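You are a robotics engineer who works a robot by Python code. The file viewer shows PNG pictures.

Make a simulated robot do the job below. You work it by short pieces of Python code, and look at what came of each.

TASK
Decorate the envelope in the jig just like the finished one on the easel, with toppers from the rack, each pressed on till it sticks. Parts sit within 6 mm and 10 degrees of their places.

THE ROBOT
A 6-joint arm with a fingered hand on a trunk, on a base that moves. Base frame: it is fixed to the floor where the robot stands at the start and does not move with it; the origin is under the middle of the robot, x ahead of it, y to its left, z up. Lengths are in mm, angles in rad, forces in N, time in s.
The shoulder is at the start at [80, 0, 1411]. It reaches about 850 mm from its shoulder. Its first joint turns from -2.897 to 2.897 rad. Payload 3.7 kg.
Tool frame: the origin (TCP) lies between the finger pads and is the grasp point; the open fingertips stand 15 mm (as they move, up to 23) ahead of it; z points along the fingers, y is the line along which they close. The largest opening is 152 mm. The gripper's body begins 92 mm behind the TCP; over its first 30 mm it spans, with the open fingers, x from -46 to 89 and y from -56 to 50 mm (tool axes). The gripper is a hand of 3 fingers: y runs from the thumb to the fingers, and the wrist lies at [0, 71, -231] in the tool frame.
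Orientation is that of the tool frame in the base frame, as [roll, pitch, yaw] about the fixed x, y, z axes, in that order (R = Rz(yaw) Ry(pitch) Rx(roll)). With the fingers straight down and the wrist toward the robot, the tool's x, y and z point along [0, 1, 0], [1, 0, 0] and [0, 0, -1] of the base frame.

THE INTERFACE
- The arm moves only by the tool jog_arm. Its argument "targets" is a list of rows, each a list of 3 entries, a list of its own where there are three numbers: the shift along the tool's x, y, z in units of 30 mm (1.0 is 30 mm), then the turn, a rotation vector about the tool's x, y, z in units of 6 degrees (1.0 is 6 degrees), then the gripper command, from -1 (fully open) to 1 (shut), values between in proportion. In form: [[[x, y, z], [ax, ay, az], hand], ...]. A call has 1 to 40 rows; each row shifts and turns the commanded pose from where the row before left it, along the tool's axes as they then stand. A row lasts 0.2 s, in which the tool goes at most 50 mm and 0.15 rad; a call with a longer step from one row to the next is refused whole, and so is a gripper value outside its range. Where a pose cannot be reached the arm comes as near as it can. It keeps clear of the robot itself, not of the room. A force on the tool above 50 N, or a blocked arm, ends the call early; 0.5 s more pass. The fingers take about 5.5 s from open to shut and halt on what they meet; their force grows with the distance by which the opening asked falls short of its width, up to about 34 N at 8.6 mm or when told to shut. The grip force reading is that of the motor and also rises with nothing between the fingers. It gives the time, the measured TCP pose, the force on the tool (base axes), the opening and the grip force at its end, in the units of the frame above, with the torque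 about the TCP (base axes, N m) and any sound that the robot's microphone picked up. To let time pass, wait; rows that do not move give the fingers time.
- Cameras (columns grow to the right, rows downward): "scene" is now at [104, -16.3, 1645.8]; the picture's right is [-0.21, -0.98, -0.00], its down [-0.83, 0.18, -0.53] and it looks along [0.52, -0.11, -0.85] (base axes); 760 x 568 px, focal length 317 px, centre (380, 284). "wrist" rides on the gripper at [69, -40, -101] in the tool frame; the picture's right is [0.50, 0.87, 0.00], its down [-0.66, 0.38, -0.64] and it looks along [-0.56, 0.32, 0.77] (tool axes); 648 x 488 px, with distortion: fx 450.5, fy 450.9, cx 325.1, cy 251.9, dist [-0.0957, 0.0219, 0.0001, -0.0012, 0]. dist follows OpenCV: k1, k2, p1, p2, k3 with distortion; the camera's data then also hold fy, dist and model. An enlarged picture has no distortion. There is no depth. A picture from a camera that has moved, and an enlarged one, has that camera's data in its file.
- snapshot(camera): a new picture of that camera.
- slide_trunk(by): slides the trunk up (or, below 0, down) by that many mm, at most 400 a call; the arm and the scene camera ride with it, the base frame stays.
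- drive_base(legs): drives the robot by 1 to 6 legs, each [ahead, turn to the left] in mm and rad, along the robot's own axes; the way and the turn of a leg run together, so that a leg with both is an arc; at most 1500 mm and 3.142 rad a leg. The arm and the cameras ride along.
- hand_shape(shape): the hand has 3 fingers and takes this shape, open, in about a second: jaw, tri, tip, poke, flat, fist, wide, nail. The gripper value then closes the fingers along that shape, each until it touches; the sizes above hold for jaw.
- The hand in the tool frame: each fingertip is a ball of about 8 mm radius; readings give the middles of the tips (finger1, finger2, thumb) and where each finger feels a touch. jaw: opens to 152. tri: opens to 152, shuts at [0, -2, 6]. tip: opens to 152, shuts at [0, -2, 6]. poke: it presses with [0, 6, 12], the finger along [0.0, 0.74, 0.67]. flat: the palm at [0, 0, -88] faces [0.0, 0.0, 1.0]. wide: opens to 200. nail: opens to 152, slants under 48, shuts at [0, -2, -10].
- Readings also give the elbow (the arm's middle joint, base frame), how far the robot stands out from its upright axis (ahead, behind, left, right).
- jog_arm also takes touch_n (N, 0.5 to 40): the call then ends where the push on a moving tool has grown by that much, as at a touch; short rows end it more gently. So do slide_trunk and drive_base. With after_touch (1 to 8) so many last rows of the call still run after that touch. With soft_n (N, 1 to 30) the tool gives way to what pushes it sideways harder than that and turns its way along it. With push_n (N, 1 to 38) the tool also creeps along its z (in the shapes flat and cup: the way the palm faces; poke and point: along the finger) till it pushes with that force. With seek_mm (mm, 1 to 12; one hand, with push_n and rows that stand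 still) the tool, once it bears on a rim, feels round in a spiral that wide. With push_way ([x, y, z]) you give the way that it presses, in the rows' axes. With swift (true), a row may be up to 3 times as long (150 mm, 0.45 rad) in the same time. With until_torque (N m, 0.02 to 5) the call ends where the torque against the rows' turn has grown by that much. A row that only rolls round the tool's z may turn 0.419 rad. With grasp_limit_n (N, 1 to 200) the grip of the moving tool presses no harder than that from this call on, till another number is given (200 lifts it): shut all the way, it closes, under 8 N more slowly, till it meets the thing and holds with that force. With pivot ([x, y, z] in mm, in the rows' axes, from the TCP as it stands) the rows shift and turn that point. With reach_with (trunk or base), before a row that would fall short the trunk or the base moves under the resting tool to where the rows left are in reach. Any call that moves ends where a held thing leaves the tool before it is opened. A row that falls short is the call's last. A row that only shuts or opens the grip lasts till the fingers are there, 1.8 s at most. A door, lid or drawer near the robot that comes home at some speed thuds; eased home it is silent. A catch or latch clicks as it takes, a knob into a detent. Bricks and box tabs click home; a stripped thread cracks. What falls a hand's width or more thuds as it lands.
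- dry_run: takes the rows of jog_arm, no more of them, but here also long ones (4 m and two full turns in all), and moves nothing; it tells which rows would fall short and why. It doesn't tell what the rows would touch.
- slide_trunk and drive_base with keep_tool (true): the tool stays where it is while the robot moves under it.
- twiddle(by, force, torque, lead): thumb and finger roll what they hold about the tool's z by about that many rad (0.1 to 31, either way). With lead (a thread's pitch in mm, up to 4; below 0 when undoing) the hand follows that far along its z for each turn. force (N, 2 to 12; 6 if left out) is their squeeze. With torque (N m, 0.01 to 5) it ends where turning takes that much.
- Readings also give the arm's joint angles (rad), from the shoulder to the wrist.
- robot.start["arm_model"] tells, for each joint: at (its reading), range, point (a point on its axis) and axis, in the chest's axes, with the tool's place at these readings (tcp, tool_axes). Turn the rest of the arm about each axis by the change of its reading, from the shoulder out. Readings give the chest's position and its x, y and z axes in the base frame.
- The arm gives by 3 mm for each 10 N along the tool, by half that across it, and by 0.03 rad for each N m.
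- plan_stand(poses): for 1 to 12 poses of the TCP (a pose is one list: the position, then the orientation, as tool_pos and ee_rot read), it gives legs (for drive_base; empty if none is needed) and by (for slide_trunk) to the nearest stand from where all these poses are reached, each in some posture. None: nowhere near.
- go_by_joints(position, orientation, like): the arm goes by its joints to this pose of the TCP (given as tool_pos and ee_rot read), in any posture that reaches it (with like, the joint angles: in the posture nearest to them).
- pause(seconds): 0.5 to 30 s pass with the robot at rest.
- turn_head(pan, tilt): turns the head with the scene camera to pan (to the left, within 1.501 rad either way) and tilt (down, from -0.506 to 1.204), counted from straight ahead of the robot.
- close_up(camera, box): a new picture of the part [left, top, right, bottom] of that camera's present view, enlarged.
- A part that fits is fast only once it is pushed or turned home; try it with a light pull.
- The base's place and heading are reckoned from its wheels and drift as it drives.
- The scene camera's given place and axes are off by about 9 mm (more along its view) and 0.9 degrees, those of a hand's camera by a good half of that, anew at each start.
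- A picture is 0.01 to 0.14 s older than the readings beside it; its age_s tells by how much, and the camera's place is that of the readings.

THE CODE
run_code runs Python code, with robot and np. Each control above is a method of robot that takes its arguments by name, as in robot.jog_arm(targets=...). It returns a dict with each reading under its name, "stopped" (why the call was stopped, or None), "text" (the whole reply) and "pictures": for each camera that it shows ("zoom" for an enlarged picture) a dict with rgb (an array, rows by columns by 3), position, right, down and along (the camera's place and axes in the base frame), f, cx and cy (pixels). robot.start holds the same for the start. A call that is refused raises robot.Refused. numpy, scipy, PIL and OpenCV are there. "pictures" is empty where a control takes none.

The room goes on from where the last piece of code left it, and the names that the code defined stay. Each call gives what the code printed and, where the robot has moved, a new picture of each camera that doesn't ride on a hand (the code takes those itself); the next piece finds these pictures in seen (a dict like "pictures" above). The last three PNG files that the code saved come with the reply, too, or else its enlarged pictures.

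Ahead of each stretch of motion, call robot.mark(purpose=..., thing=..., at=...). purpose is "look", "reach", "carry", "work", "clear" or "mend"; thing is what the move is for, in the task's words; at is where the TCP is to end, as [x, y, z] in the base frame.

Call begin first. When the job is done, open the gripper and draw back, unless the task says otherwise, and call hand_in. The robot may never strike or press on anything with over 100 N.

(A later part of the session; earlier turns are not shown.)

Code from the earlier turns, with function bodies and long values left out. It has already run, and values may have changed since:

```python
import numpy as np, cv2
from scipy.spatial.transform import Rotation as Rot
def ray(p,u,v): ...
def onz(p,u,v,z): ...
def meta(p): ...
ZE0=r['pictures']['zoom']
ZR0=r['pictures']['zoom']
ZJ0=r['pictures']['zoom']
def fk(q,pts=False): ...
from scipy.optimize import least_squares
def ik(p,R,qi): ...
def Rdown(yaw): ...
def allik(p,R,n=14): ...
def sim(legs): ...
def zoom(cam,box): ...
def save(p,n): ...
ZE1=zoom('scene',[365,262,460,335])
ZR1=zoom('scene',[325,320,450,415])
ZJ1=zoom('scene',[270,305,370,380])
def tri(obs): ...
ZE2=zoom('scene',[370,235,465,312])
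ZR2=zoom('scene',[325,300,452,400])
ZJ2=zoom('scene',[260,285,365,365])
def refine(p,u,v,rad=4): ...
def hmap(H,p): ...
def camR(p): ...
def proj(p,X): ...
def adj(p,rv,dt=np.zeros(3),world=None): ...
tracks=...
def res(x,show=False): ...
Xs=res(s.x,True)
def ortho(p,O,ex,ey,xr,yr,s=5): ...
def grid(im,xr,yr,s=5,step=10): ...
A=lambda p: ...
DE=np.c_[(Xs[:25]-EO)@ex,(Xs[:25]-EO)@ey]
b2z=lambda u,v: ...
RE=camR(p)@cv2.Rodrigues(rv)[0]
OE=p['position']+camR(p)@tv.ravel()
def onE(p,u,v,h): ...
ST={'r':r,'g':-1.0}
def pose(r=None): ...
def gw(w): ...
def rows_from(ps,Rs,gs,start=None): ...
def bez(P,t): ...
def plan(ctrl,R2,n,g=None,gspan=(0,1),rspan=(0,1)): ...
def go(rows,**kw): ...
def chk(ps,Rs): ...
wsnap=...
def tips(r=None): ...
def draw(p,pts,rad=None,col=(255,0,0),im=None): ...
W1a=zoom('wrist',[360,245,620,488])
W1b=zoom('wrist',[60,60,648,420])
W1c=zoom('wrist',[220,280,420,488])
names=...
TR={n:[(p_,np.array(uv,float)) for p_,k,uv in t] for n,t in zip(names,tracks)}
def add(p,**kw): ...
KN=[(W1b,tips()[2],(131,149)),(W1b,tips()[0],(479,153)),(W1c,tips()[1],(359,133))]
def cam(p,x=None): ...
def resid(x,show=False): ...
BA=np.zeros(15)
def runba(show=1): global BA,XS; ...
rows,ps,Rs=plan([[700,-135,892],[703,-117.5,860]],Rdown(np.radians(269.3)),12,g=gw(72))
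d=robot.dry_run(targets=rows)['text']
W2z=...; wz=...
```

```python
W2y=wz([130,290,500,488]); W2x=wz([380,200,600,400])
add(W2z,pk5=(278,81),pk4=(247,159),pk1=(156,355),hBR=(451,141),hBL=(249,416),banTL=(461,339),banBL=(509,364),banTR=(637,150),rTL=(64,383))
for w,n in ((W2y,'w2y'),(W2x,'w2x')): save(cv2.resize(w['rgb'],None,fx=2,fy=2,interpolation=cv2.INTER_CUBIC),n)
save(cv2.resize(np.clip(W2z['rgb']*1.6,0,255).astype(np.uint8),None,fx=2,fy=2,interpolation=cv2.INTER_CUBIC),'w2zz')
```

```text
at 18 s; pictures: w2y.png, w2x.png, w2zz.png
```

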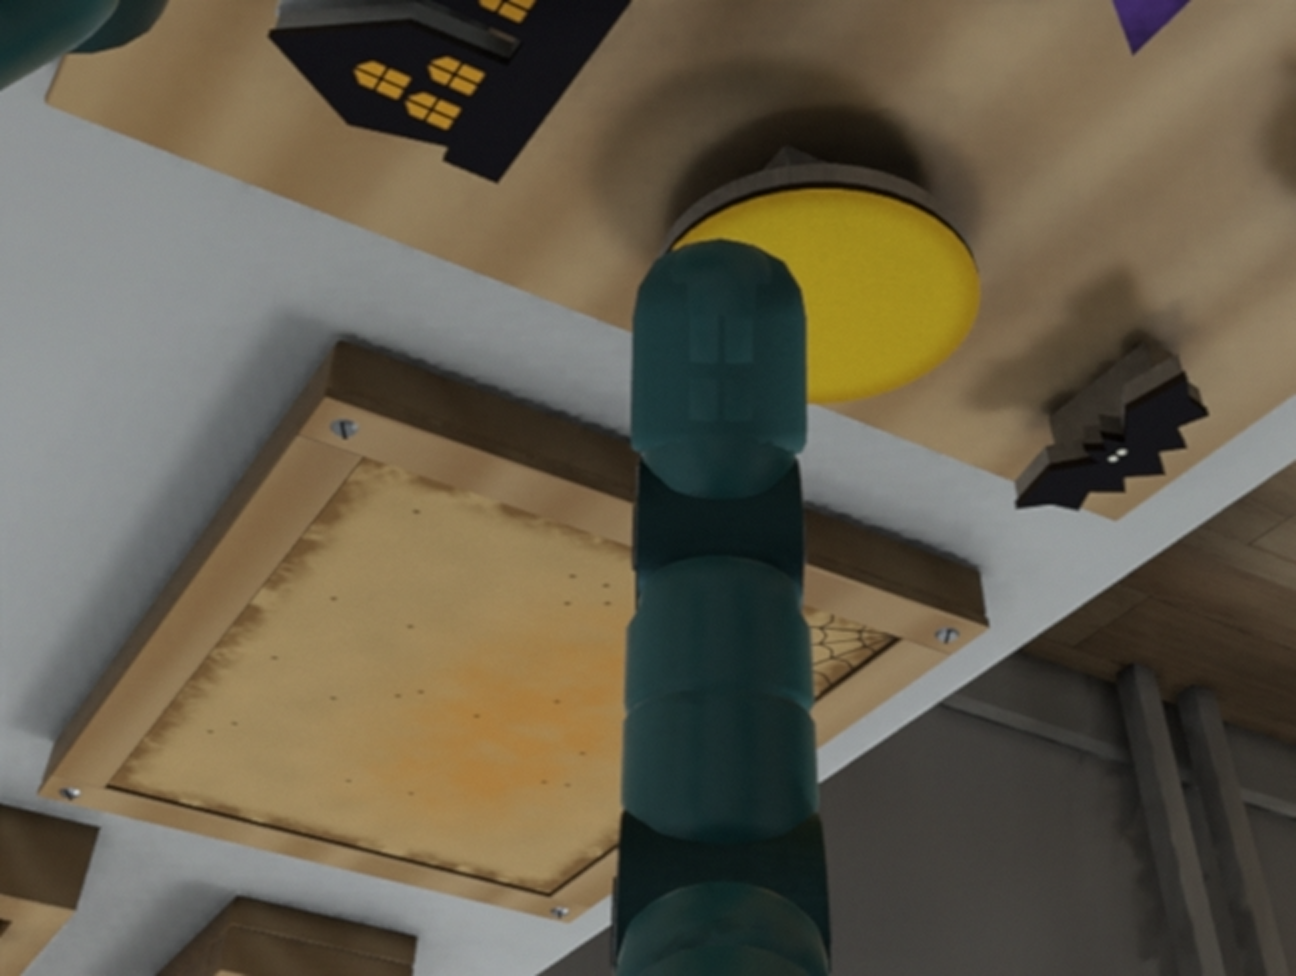

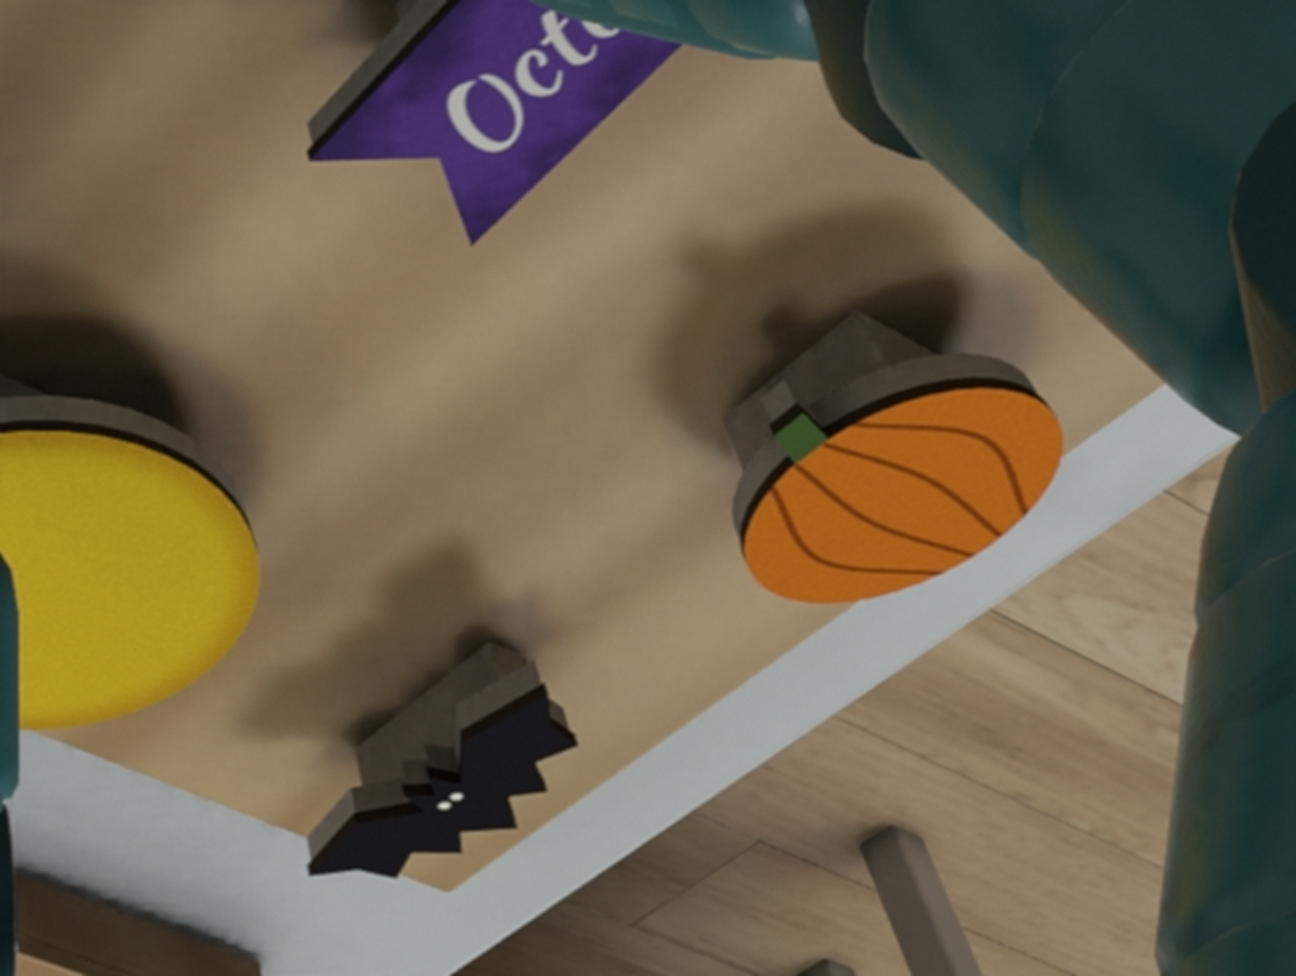

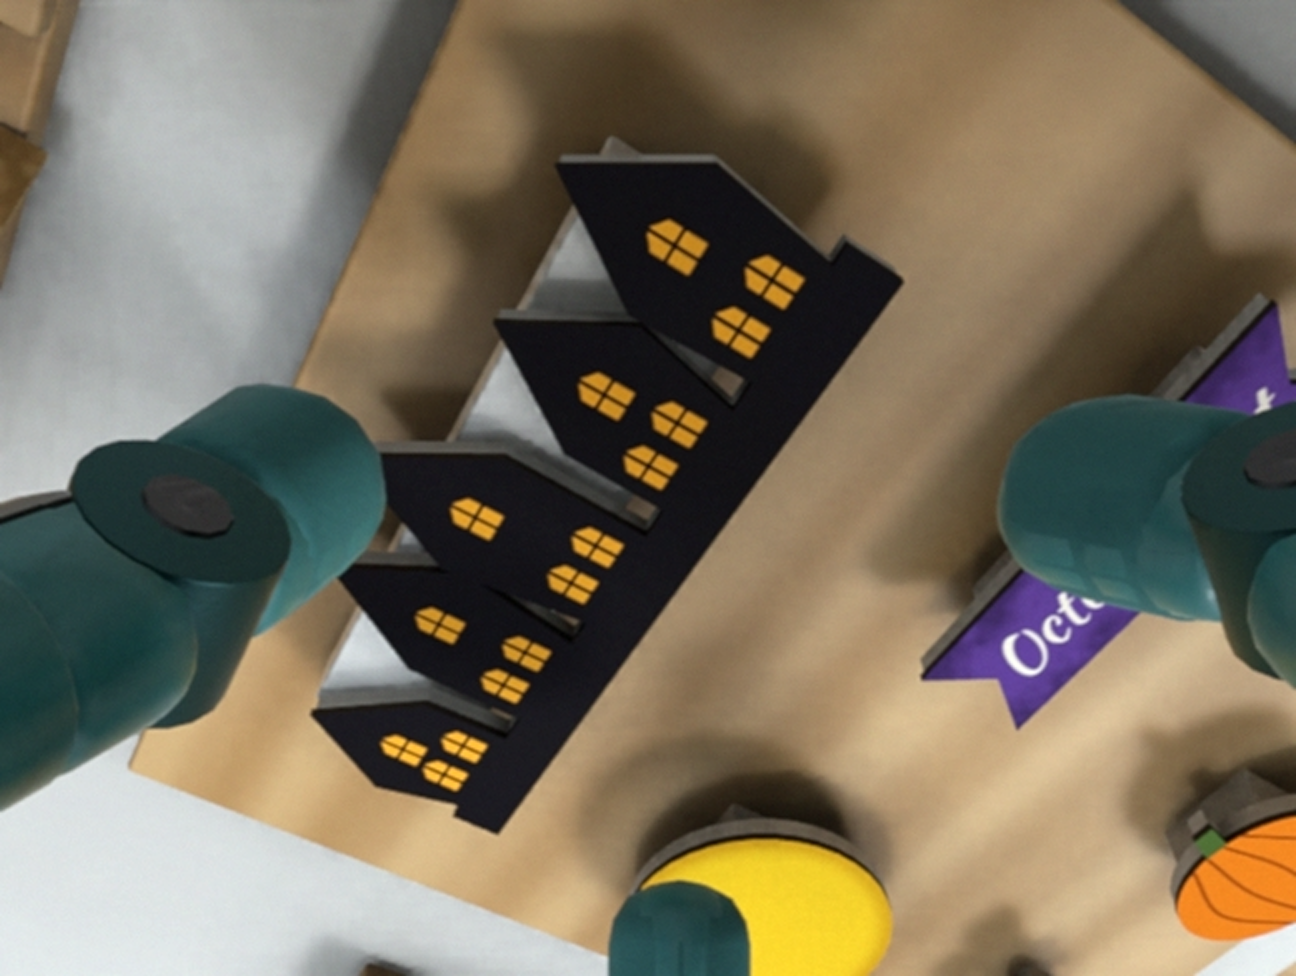

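```python
h2=lambda u,v:((u+.5)/2-.5,(v+.5)/2-.5)
add(W2y,sTR=h2(344,428),sBR=h2(946,635),sTL=h2(69,792),sBL=h2(558,912),rBL=h2(1116,520),batE=h2(1117.5,455.5))
for k,uv in {4:(416,511),3:(334,598),10:(410,626),2:(274,657),5:(333,698),8:(398,696),9:(420,691),1:(234,723),0:(209,731),11:(477,715),12:(557,701),17:(572,576),19:(606,585),16:(567,603),18:(607,603),6:(348,780),7:(411,793),15:(583,753),13:(544,782),14:(568,784)}.items(): add(W2y,**{'d%d'%k:h2(*uv)})
add(W2x,batE=h2(450.5,801),rBL=h2(450,891))
KN+=[(W2z,tips()[2],(147,238)),(W2z,tips()[0],(548,245)),(W2y,tips()[1],h2(720,322))]
runba(2)
save(grid(ortho(cam(W2z),[0,0,XS['pk5'][2]],[0,-1,0],[1,0,0],(20,180),(640,760),7),(20,180),(640,760),7),'or')
```

```text
[ -0.0148   0.0056  -0.0226   5.465   -9.8752 -12.9578   4.7223   2.0131   0.0024   0.0001   0.0028  -0.0192  -5.8068  -0.7213   2.4471]
d0 [672.3 139.  808.2] [0.0, 0.0, 0.0, 0.1]
d1 [669.1 132.8 808.2] [0.0, 0.1, 0.0, 0.1]
d2 [671.6 102.1 808.3] [0.0, 0.0, 0.0, 0.0]
d3 [669.9  75.  808.4] [0.1, 0.0, 0.0, 0.1]
d4 [668.4  40.2 808.4] [0.1, 0.1, 0.0, 0.0]
d5 [655.4 111.4 808.3] [0.0, 0.1, 0.0, 0.1]
d6 [638.3 145.  808.1] [0.0, 0.0, 0.0, 0.1]
d7 [623.9 143.2 808.2] [0.0, 0.1, 0.0, 0.1]
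d8 [644.4 103.3 808.5] [0.0, 0.1, 0.0, 0.1]
d9 [641.2  99.4 808.2] [0.0, 0.0, 0.0, 0.0]
d10 [653.4  76.8 808.3] [0.1, 0.0, 0.0, 0.0]
d11 [626.9 102.7 808.2] [0.1, 0.1, 0.0, 0.2]
d12 [615.6  88.2 808.3] [0.0, 0.1, 0.0, 0.1]
d13 [601.1 122.3 808.3] [0.0, 0.1, 0.0, 0.1]
d14 [596.  120.9 808.1] [0.1, 0.1, 0.1, 0.2]
d15 [600.3 105.7 808.3] [0.0, 0.1, 0.1, 0.2]
d16 [631.4  53.3 808.4] [0.1, 0.0, 0.0, 0.0]
d17 [635.   44.4 808.4] [0.1, 0.0, 0.1, 0.0]
d18 [625.   49.3 808.4] [0.0, 0.1, 0.0, 0.0]
d19 [628.2  43.9 808.4] [0.1, 0.1, 0.0, 0.1]
d20 [615.9  51.7 808.4] [0.0, 0.0, 0.1]
d21 [614.6  38.6 808.4] [0.1, 0.0, 0.1]
d22 [592.2  80.8 808.3] [0.0, 0.0, 0.0]
d23 [596.   62.7 808.5] [0.0, 0.0, 0.1]
d24 [583.4  71.  808.4] [0.0, 0.0, 0.0]
sTL [690.1 181.6 809. ] [0.3, 0.2, 0.2, 0.1]
sTR [688.9  22.5 809.5] [0.3, 0.3, 0.1, 0.1, 0.1]
sBR [565.   23.3 809.5] [0.3, 0.3, 0.1, 0.1, 0.2]
sBL [566.1 182.4 809.1] [0.3, 0.0, 0.2, 0.2]
rTL [751.4 -19.2 804.6] [0.4, 0.4, 0.2, 0.1, 0.2]
rTR [ 749.7 -188.1  805.1] [0.3, 0.8, 0.3, 0.3]
rBR [ 556.1 -186.7  804.7] [0.6, 0.5, 0.3, 0.1]
rBL [556.7 -18.  804.4] [0.3, 0.6, 0.5, 0.4, 0.5, 0.3]
banTL [ 657.1 -111.2  819.1] [0.2, 0.2, 0.1, 0.2, 0.2]
banTR [ 656.8 -174.6  818.8] [0.4, 0.3, 0.2, 0.3, 0.3]
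pk3 [ 740.9 -102.2  819.3] [0.5, 0.5, 0.3, 0.4]
eTL [933.7 -52.3 895.6] [0.1, 0.1, 0.1]
eTR [788.2 -49.4 894.7] [0.3, 0.2, 0.1]
banBL [ 639. -111.  819.] [0.3, 0.3, 0.3, 0.2]
banBR [ 638.7 -174.5  819.2] [0.5, 0.2, 0.3]
gEL [ 593.6 -159.3  819.7] [0.1, 0.1, 0.2, 0.1]
gER [ 593.5 -165.5  819.6] [0.0, 0.1, 0.1, 0.1]
gM [ 586.6 -162.3  819.6] [0.1, 0.2, 0.1, 0.1]
pk5 [ 734.7 -146.4  819.7] [0.5, 0.4, 1.1, 0.2, 0.2]
pk4 [ 733.  -127.1  819.2] [0.2, 0.2, 0.2, 0.1, 0.1]
pk2 [736.3 -85.1 820.4] [0.2, 0.2, 0.1]
pk1 [730.3 -59.8 819.1] [0.2, 0.1, 0.2, 0.0]
hBL [695.4 -51.3 819. ] [0.0, 0.2, 0.2]
hBR [ 694.5 -155.   818.6] [0.2, 0.1, 0.3]
batE [586.4 -47.3 819.2] [0.2, 0.2, 0.2, 0.2, 0.0, 0.1]
tip 0.29
tip 1.07
tip 0.24
tip 0.03
tip 1.17
tip 1.31
at 18 s; pictures: or.png
```

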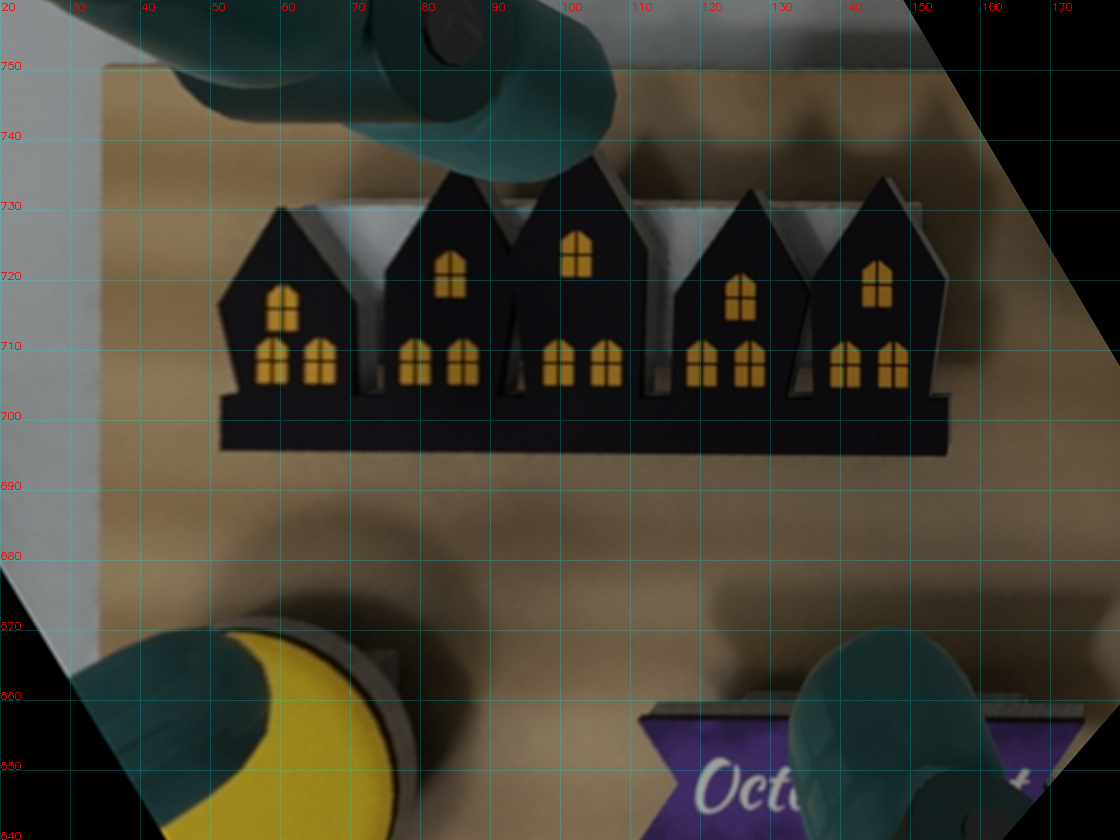

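```python
def integrate(c,rows):
    p,R=c
    for s,t,g in rows:
        p=p+R@np.array(s)*30; R=R@Rot.from_rotvec(np.array(t)*np.radians(6)).as_matrix()
    return p,R
ST['c']=integrate((np.array([675,-290,885.]),Rdown(np.radians(228))),rows)
print(ST['c'][0],Rot.from_matrix(ST['c'][1]).as_euler('xyz'))
def plan(ctrl,R2,n,g=None,gspan=(0,1),rspan=(0,1),start=None,g0=None):
    p,R=start or ST['c']; g0=ST['g'] if g0 is None else g0; g=g0 if g is None else g
    ts=np.arange(1,n+1)/n; e=0.35*ts+0.65*(3*ts**2-2*ts**3)
    rvv=Rot.from_matrix(R.T@R2).as_rotvec()
    ps=[bez([p]+list(ctrl),t) for t in e]
    fr=lambda t,sp: float(np.clip((t-sp[0])/(sp[1]-sp[0]),0,1))
    Rs=[R@Rot.from_rotvec(rvv*fr(t,rspan)).as_matrix() for t in e]
    gs=[g0+(g-g0)*fr(t,gspan) for t in ts]
    return rows_from(ps,Rs,gs,(p,R)),ps,Rs
def go(rows,**kw):
    r=robot.jog_arm(targets=rows,**kw); ST['r']=r; ST['g']=rows[-1][2]
    print('\n'.join(l for l in r['text'].split('\n') if not l.startswith(('elbow','trunk','robot x','stands','chest axes','head','shape','joints allow'))))
    ST['c']=integrate(ST['c'],rows)
    print('measured - commanded',(pose()[0]-ST['c'][0]).round(1),Rot.from_matrix(pose()[1]@ST['c'][1].T).as_rotvec().round(3),'stopped:',r['stopped'])
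    if r['stopped'] or 'push_n' in kw: ST['c']=pose()
    return r
robot.mark(purpose='reach',thing='houses topper',at=[704.6,-92.8,825.4])
rows,ps,Rs=plan([[704.6,-92.8,858],[704.8,-92.8,845],[704.8,-92.8,825.6]],Rdown(np.radians(269.5)),10)
r=go(rows,touch_n=5)
W3=wz([100,60,548,396]); print(tips().round(1))
def show(w,name,pts=None,k=1.5,gain=1.4):
    im=np.clip(w['rgb']*gain,0,255).astype(np.uint8)
    if pts is not None: im=draw(cam(w),pts,im=im)
    save(cv2.resize(im,None,fx=k,fy=k,interpolation=cv2.INTER_CUBIC),name)
show(W3,'w3',np.array(list(XS.values())))
```

```text
[ 701.02512887 -118.71772959  863.06882335] [-3.13740562  0.00564093 -1.58083851]
t: 20.6
tool_pos: [705.0, -92.0, 825.8]
ee_rot: [3.139, -0.004, -1.581]
wrist_force: [-0.8, 0.3, 0.8]
wrist_torque: [0.0, 0.03, -0.05]
grip_width: 72.7
finger_force: 0.1
fingertips: [[37.3, 22.4, 6.5], [-37.5, 21.2, 6.3], [0.0, -45.1, 5.8]]
joint angles: [-0.464, 0.201, 0.0, 1.901, -0.298, -1.466, -2.742]
chest position: [244.1, -242.5, 1281.6]
measured - commanded [0.2 0.8 0.2] [-0.004  0.003 -0.001] stopped: None
[[ 682.2 -129.1  819.5]
 [ 684.2  -54.3  819.4]
 [ 750.1  -92.5  819.9]]
at 21 s; pictures: scene, w3.png
```

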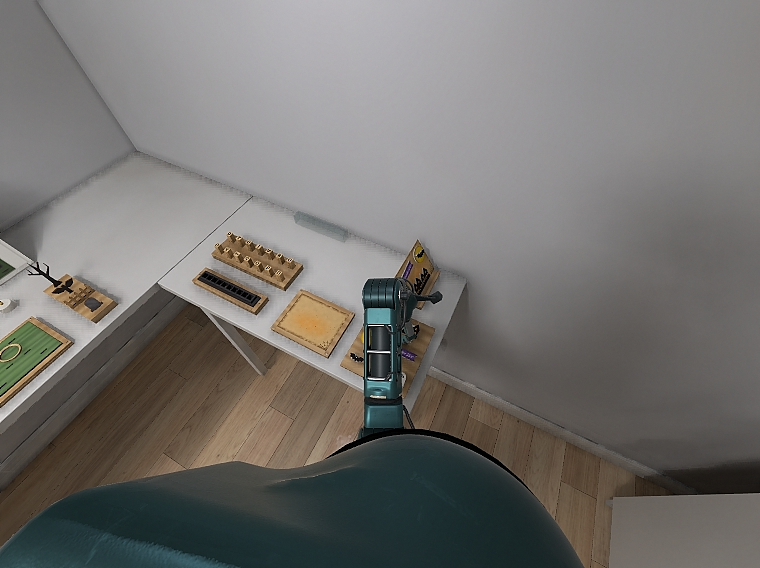

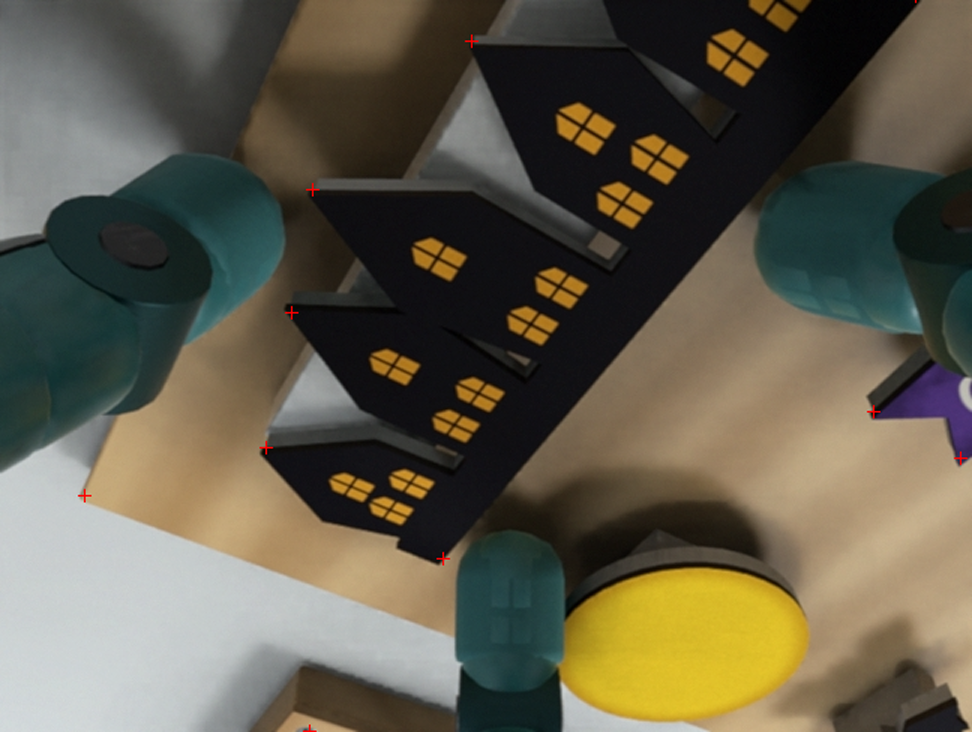

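```python
h15=lambda u,v:((u+.5)/1.5-.5,(v+.5)/1.5-.5)
add(W3,pk4=h15(471,44),pk3=h15(311,191),pk2=h15(285,305),pk1=h15(260,451),hBL=h15(439,564),banTL=h15(872,418),banBL=h15(960,466),rTL=h15(85,498))
rr=go([[[0,0,0],[0,0,0],gw(40)]]*3,grasp_limit_n=6)
W4=wz([100,60,548,396]); print(tips().round(1)); show(W4,'w4',np.array(list(XS.values())))
```

```text
t: 22.1
tool_pos: [704.9, -92.1, 826.0]
ee_rot: [3.141, -0.001, -1.581]
wrist_force: [-0.7, -0.2, -0.4]
mean force: [0.35, -0.32, 0.05]
wrist_torque: [-0.05, 0.02, -0.02]
grip_width: 49.7
finger_force: 5.8
fingertips: [[23.7, 13.8, 4.1], [-24.5, 14.0, 4.1], [-0.5, -33.6, 6.2]]
touch: [[24.2, 7.0, 4.9], [-24.1, 6.8, 3.9], [0.0, -30.1, 5.4]]
joint angles: [-0.463, 0.197, 0.0, 1.904, -0.295, -1.464, -2.742]
chest position: [243.9, -242.4, 1281.6]
measured - commanded [0.1 0.7 0.4] [-0.001  0.001 -0.001] stopped: None
[[ 690.9 -115.7  821.9]
 [ 691.1  -67.5  821.9]
 [ 738.5  -91.9  819.8]]
at 22 s; pictures: scene, w4.png
```

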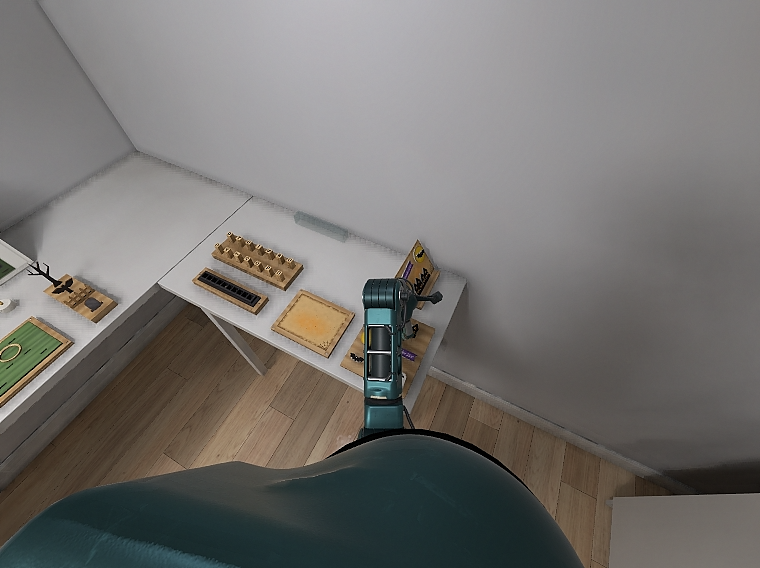

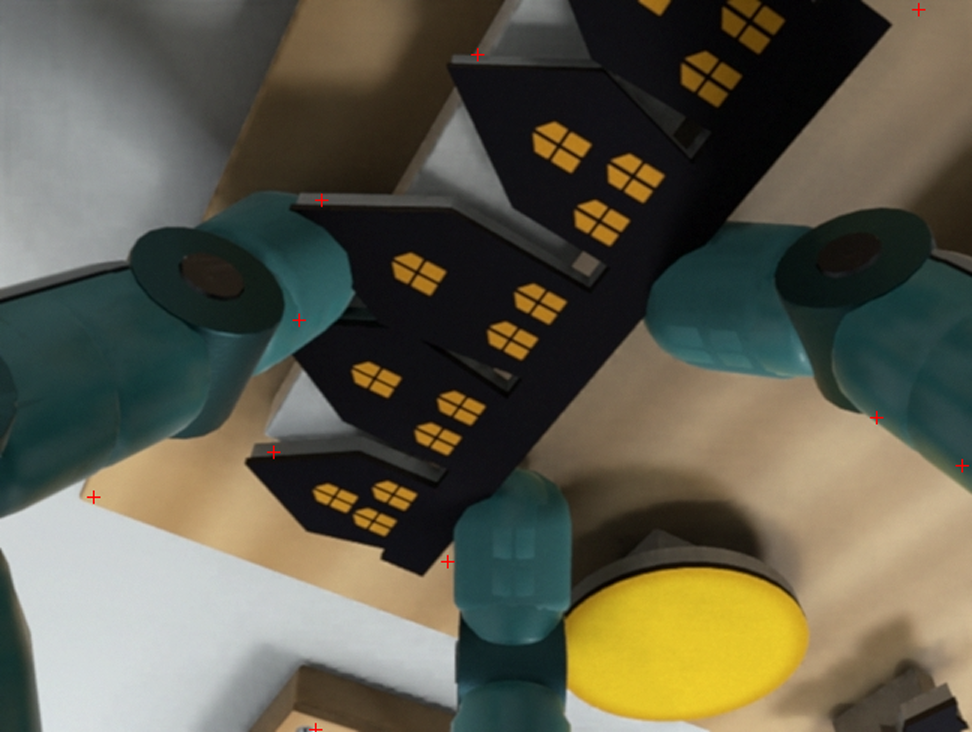

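```python
runba(1)
def fit2d(a,b):
    a=np.array(a)[:,:2]; b=np.array(b)[:,:2]; ca,cb=a.mean(0),b.mean(0); za=(a-ca)@[1,1j]; zb=(b-cb)@[1,1j]
    m=(zb*za.conj()).sum()/(abs(za)**2).sum(); t=cb@[1,1j]-m*(ca@[1,1j]); return np.array([t.real,t.imag]),np.angle(m),abs(m)
D3=np.array([XS['d%d'%i] for i in range(25)])
Et,Ea,Es=fit2d(DE,D3); ZENV=D3[:,2].mean(); print(Et,np.degrees(Ea),Es,ZENV)
ZTOP=np.mean([XS[k][2] for k in ('pk1','pk3','pk4','pk5','hBL','hBR','banTL','banBL','batE')]); print(ZTOP)
def Rz(a): return Rot.from_rotvec([0,0,a]).as_matrix()
def env(x,y,h=0): return np.r_[Et,ZENV+h]+Rz(Ea)@np.array([x*Es,y*Es,0])
hp3=dict(pk4=(471,44),pk3=(311,191),pk1=(260,451),hBL=(439,564),w4=(585,129),w4r=(659,159),w4l=(624,205),w3=(440,259),w3r=(561,287),w3l=(532,325),w2=(395,367),w2r=(480,394),w2l=(456,425),w1=(352,487),w1r=(411,483),w1l=(391,510),w5l=(737,57))
hp4=dict(pk4=(447,63),pk3=(290,206),pk1=(245,460),hBL=(423,576),w4=(561,147),w4r=(635,178),w4l=(601,222),w3=(419,273),w3r=(540,303),w3l=(512,340),w2=(376,379),w2r=(461,408),w2l=(438,438),w1=(335,497),w1r=(394,495),w1l=(374,521),w5l=(711,78))
HO=(XS['hBL']+XS['hBR'])/2; HO[2]=ZTOP; v=XS['hBR']-XS['hBL']; Ha=np.arctan2(v[1],v[0])
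HM={k:Rz(-Ha)@(onz(cam(W3),*h15(*uv),ZTOP)-HO) for k,uv in hp3.items()}; HM['hBR']=Rz(-Ha)@(XS['hBR']-HO)*[1,1,0]; hp4['hBR']=(891,25)
print({k:v.round(1).tolist() for k,v in HM.items()})
def pnp(w,M,uv,O0,R0_):
    c=cam(w); M=np.array(M,float); uv=np.array(uv,float)
    f=lambda x:(proj(c,M@(Rot.from_rotvec(x[3:]).as_matrix()@R0_).T+O0+x[:3])-uv).ravel()
    s=least_squares(f,np.zeros(6),x_scale=[1,1,1,.02,.02,.02]); print('pnp',s.x.round(3),'rms',np.sqrt((s.fun**2).mean()).round(2))
    return O0+s.x[:3],Rot.from_rotvec(s.x[3:]).as_matrix()@R0_
O,R_=pnp(W4,[HM[k] for k in hp4],[h15(*hp4[k]) for k in hp4],HO,Rz(Ha))
p,R=pose(); Ot=R.T@(O-p); Rt=R.T@R_; print(Ot,Rt.round(3))
# model layout from the easel
pE=A(ZE2); TH=4.6
o4=lambda u,v: onE(pE,*proj(pE,OE+RE@np.array([u/6-80,60-v/6,4]))[0],TH)
me=dict(w1=(146,545),w1l=(138,590),w1r=(179,590),w2=(290,515),w2l=(261,590),w2r=(302,590),w3=(398,497),w3l=(384,590),w3r=(425,590),w4=(539,533),w4l=(506,590),w4r=(547,590),w5l=(629,590),hBR=(716,669))
t,a,s_=fit2d([HM[k] for k in me],[o4(*me[k]) for k in me]); print('houses',t,np.degrees(a),s_)
GOAL={'houses':(t,a)}
```

```text
[ -0.0145   0.0051  -0.023    5.6863 -10.1206 -14.0728   4.3877   2.0637   0.0021  -0.0025   0.0014  -0.0213  -5.6074  -1.1186   2.5016]
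tip 0.3
tip 1.22
tip 0.29
tip 0.03
tip 1.32
tip 1.33
[627.57509702 102.68432121] -90.13675212325482 1.0044321643722847 808.8832362959691
819.5312414666274
{'pk4': [23.6, 38.1, 0.0], 'pk3': [-1.3, 46.0, 0.0], 'pk1': [-44.2, 35.3, 0.0], 'hBL': [-52.6, 0.0, 0.0], 'w4': [22.1, 22.0, 0.0], 'w4r': [23.6, 12.4, 0.0], 'w4l': [16.6, 12.5, 0.0], 'w3': [-1.5, 28.0, 0.0], 'w3r': [2.9, 12.6, 0.0], 'w3l': [-4.0, 12.6, 0.0], 'w2': [-19.8, 25.1, 0.0], 'w2r': [-17.8, 12.6, 0.0], 'w2l': [-24.6, 12.6, 0.0], 'w1': [-43.9, 20.2, 0.0], 'w1r': [-38.4, 12.8, 0.0], 'w1l': [-45.3, 12.7, 0.0], 'w5l': [37.4, 12.4, 0.0], 'hBR': [51.9, 0.0, -0.0]}
pnp [ 2.67   2.26   1.377  0.002  0.025 -0.002] rms 0.41
[8.71347235 7.07443834 5.10491165] [[ 1.    -0.     0.003]
 [-0.    -1.    -0.025]
 [ 0.003  0.025 -1.   ]]
houses [-12.70275355 -50.19223794] -0.009165829704774437 0.990588516520013
at 22 s; pictures: none, as the robot has not moved
```

```python
def tool_for(goal,Ot,Rt,z):
    t,a=goal; Rr=Rdown(-np.pi/2)@Rt; a0=np.arctan2(Rr[1,0],Rr[0,0])
    R=Rdown(-np.pi/2+(Ea+a-a0)); p=env(*t)-R@Ot; p[2]=z; return p,R
pg,Rg=tool_for(GOAL['houses'],Ot,Rt,834); print(pg)
robot.mark(purpose='carry',thing='houses topper',at=[pg[0],pg[1],823.])
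c=ST['c'][0]
rows,ps,Rs=plan([c+[0,0,45],c+[0,0,55],pg+[0,0,40],pg],Rg,16)
print(robot.dry_run(targets=rows)['text'])
r=go(rows)
W5=wz([0,0,648,488]); W5z=wz([100,60,548,396])
p,R=pose(); show(W5,'w5',np.r_[D3,(np.array(list(HM.values()))@Rt.T+Ot)@R.T+p],k=2)
```

```text
[584.28914395 124.257836   834.        ]
every row is in reach
fingertips at the last pose, as now bent (base frame): [[570.0, 101.0, 828.0], [570.0, 149.0, 829.0], [618.0, 125.0, 827.0]]
t: 25.7
tool_pos: [583.4, 124.3, 833.1]
ee_rot: [3.141, 0.002, -1.572]
wrist_force: [0.2, -0.2, 0.2]
wrist_torque: [0.0, 0.02, 0.02]
grip_width: 48.7
finger_force: 6.0
fingertips: [[23.7, 13.8, 4.1], [-24.5, 14.0, 4.1], [-0.5, -33.6, 6.2]]
touch: [[23.8, 6.7, 4.8], [-23.6, 6.6, 4.1], [-0.9, -31.2, 5.8]]
joint angles: [-1.103, 0.389, 0.0, 1.644, -0.609, -1.649, -2.213]
chest position: [244.0, -242.5, 1281.6]
measured - commanded [-0.9  0.  -0.9] [0.002 0.001 0.002] stopped: None
at 26 s; pictures: scene, w5.png
```

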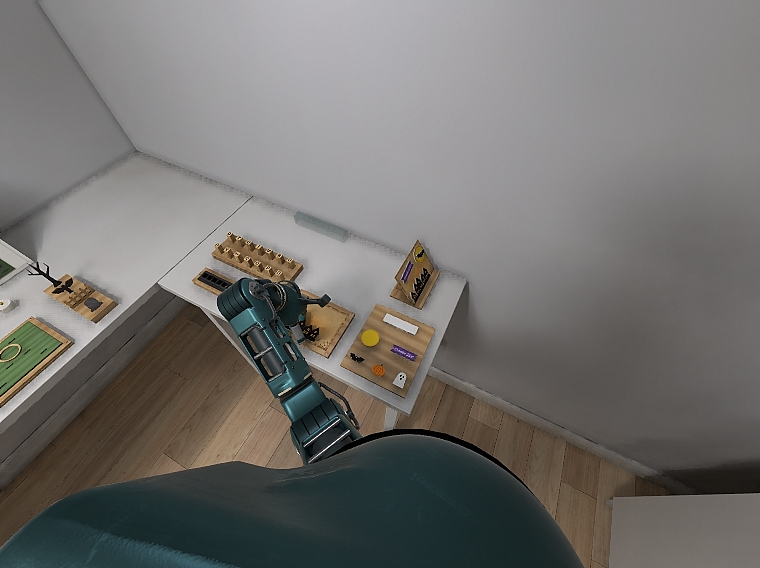

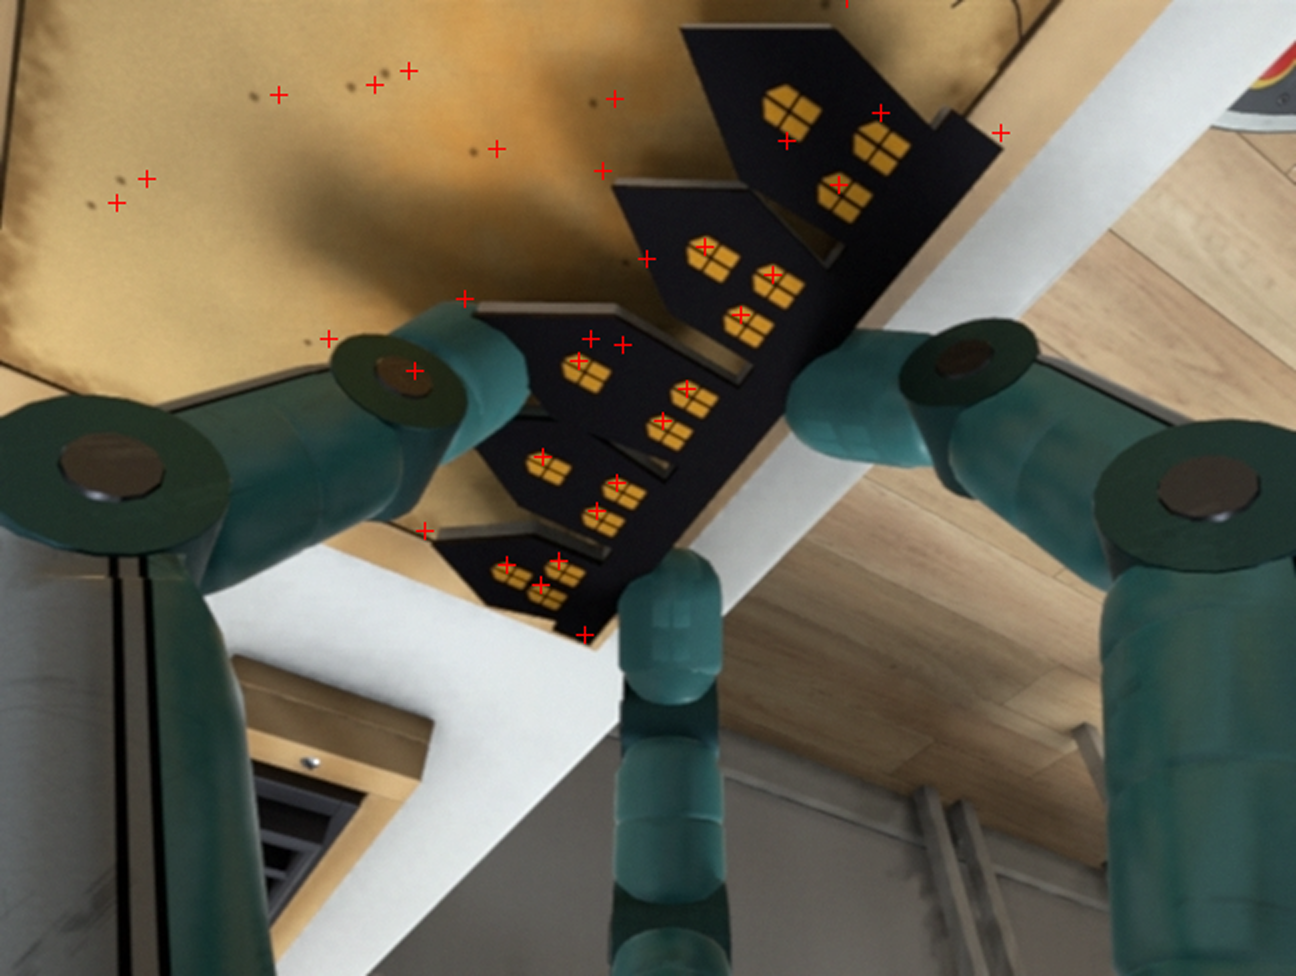

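```python
DM=np.c_[DE*Es,np.zeros(25)]
def pnp(w,M,uv,O0,R0_,tilt=0.03,sig=0.7):
    c=cam(w); M=np.array(M,float); uv=np.array(uv,float)
    f=lambda x:np.r_[(proj(c,M@(Rot.from_rotvec(x[3:]).as_matrix()@R0_).T+O0+x[:3])-uv).ravel(),x[3:5]/tilt*sig]
    s=least_squares(f,np.zeros(6),x_scale=[1,1,1,.02,.02,.02]); print('pnp',s.x.round(3),'rms',np.sqrt((s.fun**2).mean()).round(2),'n',len(M))
    return O0+s.x[:3],Rot.from_rotvec(s.x[3:]).as_matrix()@R0_
d5={0:(91,205),1:(121,180),5:(254,96),8:(351,87),9:(385,73),11:(474,152),12:(593,103),6:(308,342),15:(626,262)}
Oe,Re=pnp(W5,DM[list(d5)],[h2(*v) for v in d5.values()],env(0,0),Rz(Ea),tilt=0.01)
hp5=dict(pk4=(611,184),pk3=(472,310),pk1=(431,540),hBL=(590,645),w4=(713,259),w4r=(779,286),w4l=(749,326),w3=(587,373),w3r=(694,399),w3l=(669,432),w2=(549,468),w2r=(624,494),w2l=(604,522),w1=(513,576),w1r=(565,573),w1l=(547,596),w5l=(845,198),hBR=(1003,149))
Oh,Rh=pnp(W5,[HM[k] for k in hp5],[h2(*v) for v in hp5.values()],p+R@Ot,R@Rt)
def rel(Oe,Re,Oh,Rh):
    t=Re.T@(Oh-Oe); M=Re.T@Rh; return t,np.arctan2(M[1,0],M[0,0])
t,a=rel(Oe,Re,Oh,Rh); print(t,np.degrees(a),GOAL['houses'][0]*Es,np.degrees(GOAL['houses'][1]))
for w in (W3,W4,W5,W5z):
    p_,R__=pose(w['st']); print(R__.T@(w['position']-p_),(R__.T@camR(w))[:,2].round(4))
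```

```text
pnp [ 2.448  1.6    1.235  0.    -0.003 -0.005] rms 0.18 n 9
pnp [-1.818  0.982  0.479  0.014  0.013  0.001] rms 0.36 n 18
[-11.8855011  -55.55922957  18.52413563] 0.4007411285876441 [-12.75905424 -50.41469819] -0.009165829704774437
[  69.30416486  -39.14433269 -100.62541404] [-0.5566  0.3218  0.7659]
[  70.49200035  -40.36063603 -100.75349594] [-0.5592  0.3199  0.7648]
[  69.25054911  -38.62344324 -101.56161224] [-0.5577  0.3214  0.7653]
[  69.25054911  -38.62344324 -101.56161224] [-0.5577  0.3214  0.7653]
at 26 s; pictures: none, as the robot has not moved
```

```python
def correction(Oe,Re,Oh,Rh,goal):
    t,a=rel(Oe,Re,Oh,Rh); da=goal[1]-a; d=Re@np.r_[goal[0]*Es-t[:2],0]; d[2]=0
    p,R=pose(); v=Oh-p; d=d-(Rz(da)@v-v)
    return ST['c'][0]+d,Rz(da)@ST['c'][1]
pg,Rg=correction(Oe,Re,Oh,Rh,GOAL['houses']); print(pg)
def down_rows(pg,Rg,d1,d2,step=1.0):
    rows,ps,Rs=plan([pg-[0,0,d1]],Rg,3); n=int(np.ceil(d2/step))
    return rows+[[[0,0,d2/n/30],[0,0,0],ST['g']]]*n
robot.mark(purpose='carry',thing='houses topper',at=[pg[0],pg[1],823.5])
r=go(down_rows(pg,Rg,5.5,5),touch_n=2.5)
W6=wz([0,0,648,488]); show(W6,'w6',None,k=2,gain=1.2)
```

```text
[589.495029   125.02872964 834.        ]
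t: 27.5
tool_pos: [588.8, 124.4, 826.0]
ee_rot: [3.141, 0.002, -1.582]
wrist_force: [0.3, 0.0, 0.5]
wrist_torque: [0.01, 0.02, -0.01]
grip_width: 48.7
finger_force: 5.8
fingertips: [[23.7, 13.8, 4.1], [-24.5, 14.0, 4.1], [-0.5, -33.6, 6.2]]
touch: [[23.2, 8.0, 7.3], [-24.5, 6.8, 4.0], [-0.2, -31.3, 6.0]]
joint angles: [-1.091, 0.396, 0.0, 1.607, -0.607, -1.627, -2.199]
chest position: [243.9, -242.5, 1281.6]
stopped in row 7: the force on the tool changed by as much as was asked; the commanded pose now lies on the row's line, as far along as the tool got
measured - commanded [-0.7 -0.6  2.5] [ 0.002  0.001 -0.001] stopped: stopped in row 7: the force on the tool changed by as much as was asked; the commanded pose now lies on the row's line, as far along as the tool got
at 28 s; pictures: scene, w6.png
```

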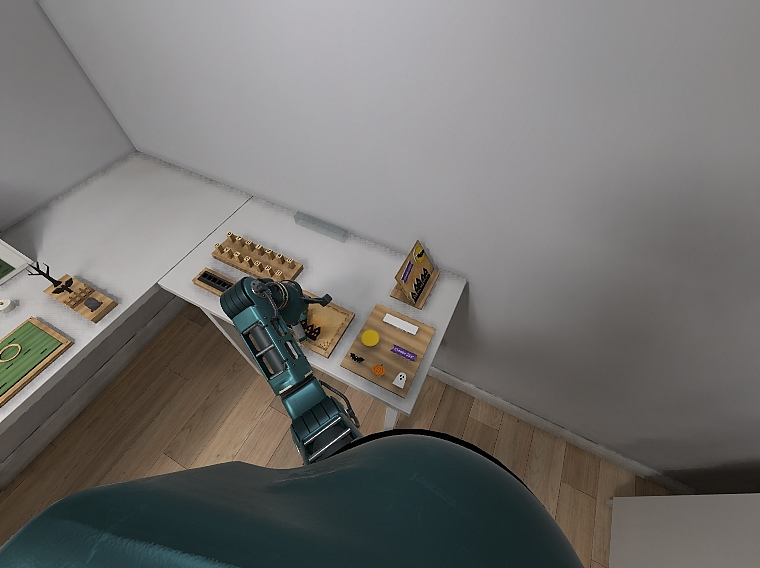

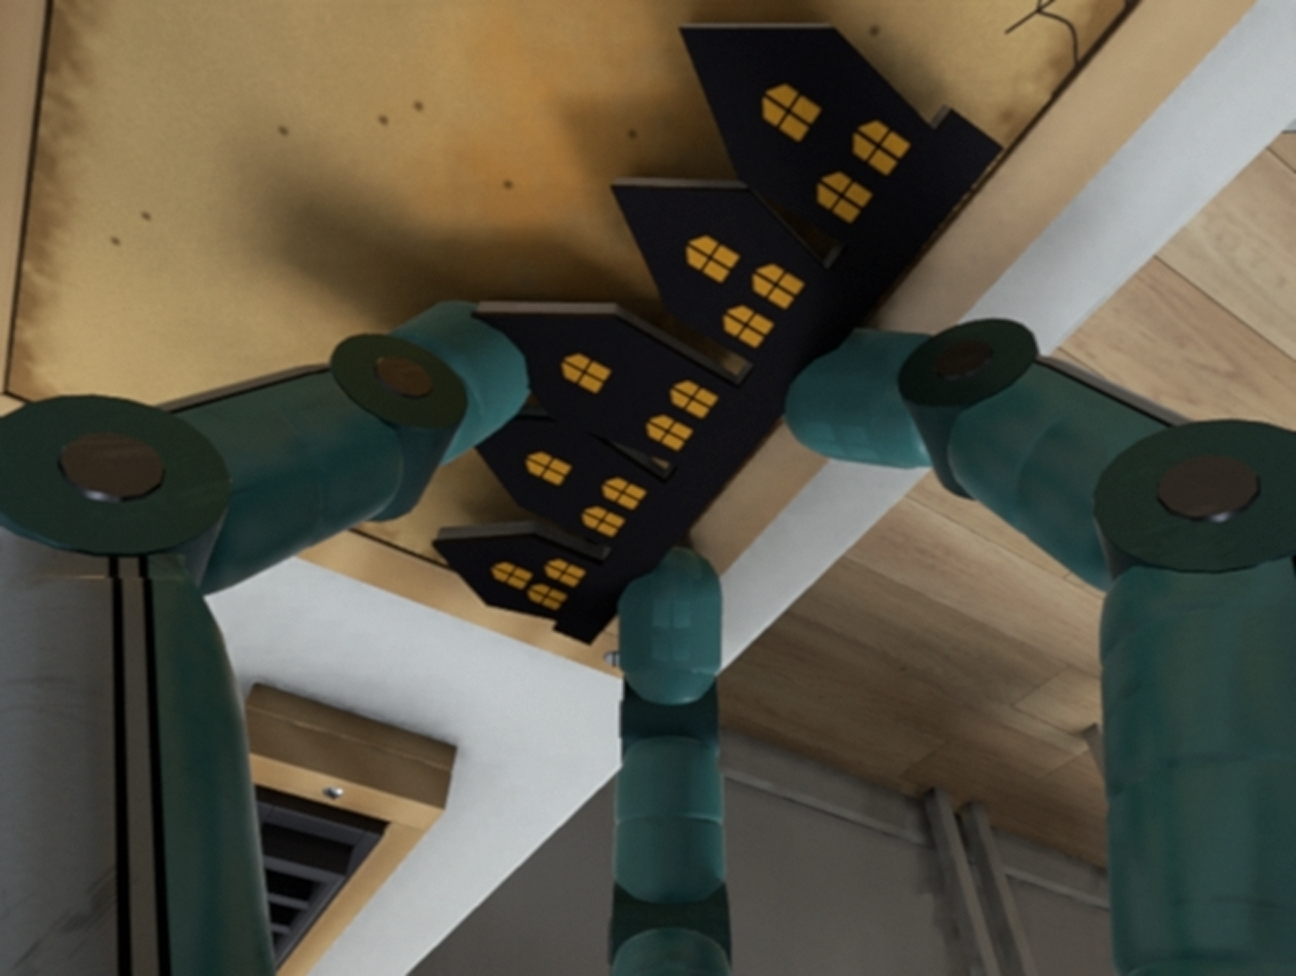

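```python
d6={0:(115,241),1:(146,216),5:(283,130),8:(383,120),9:(418,105),11:(508,184),12:(632,133),23:(874,31)}
Oe,Re=pnp(W6,DM[list(d6)],[h2(*v) for v in d6.values()],env(0,0),Rz(Ea),tilt=0.01)
p,R=pose(); Oh,Rh=pnp(W6,[HM[k] for k in hp5],[h2(v[0]-.5,v[1]-.5) for v in hp5.values()],p+R@Ot,R@Rt)
t,a=rel(Oe,Re,Oh,Rh); print(t,np.degrees(a))
if np.linalg.norm(t[:2]-GOAL['houses'][0])<2:
    robot.mark(purpose='clear',thing='houses topper',at=[float(v) for v in p])
    r=go([[[0,0,0],[0,0,0],gw(w_)] for w_ in (52,56,60,60)])
    W7=wz([0,0,648,488]); show(W7,'w7',None,k=2,gain=1.2)
```

```text
pnp [ 2.955 -0.291  1.785  0.004 -0.004 -0.003] rms 0.22 n 8
pnp [-0.603 -0.028  2.     0.015  0.011  0.004] rms 0.36 n 18
[-13.13204754 -49.5273251   12.37404013] -0.1085293043906368
t: 28.7
tool_pos: [588.8, 124.7, 828.1]
ee_rot: [3.141, 0.004, -1.582]
wrist_force: [0.8, -0.6, 3.7]
mean force: [0.26, 0.19, 2.02]
wrist_torque: [0.01, 0.06, 0.0]
grip_width: 61.8
finger_force: 0.1
fingertips: [[35.4, 20.3, 5.6], [-35.1, 19.9, 5.7], [0.0, -37.6, 6.4]]
touch: [[35.5, 18.6, 16.3], [-34.7, 19.8, 16.2], -]
joint angles: [-1.091, 0.396, 0.0, 1.611, -0.606, -1.628, -2.201]
chest position: [243.8, -242.8, 1281.7]
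measured - commanded [0.  0.3 2.1] [ 0.002 -0.     0.   ] stopped: None
at 29 s; pictures: scene, w7.png
```

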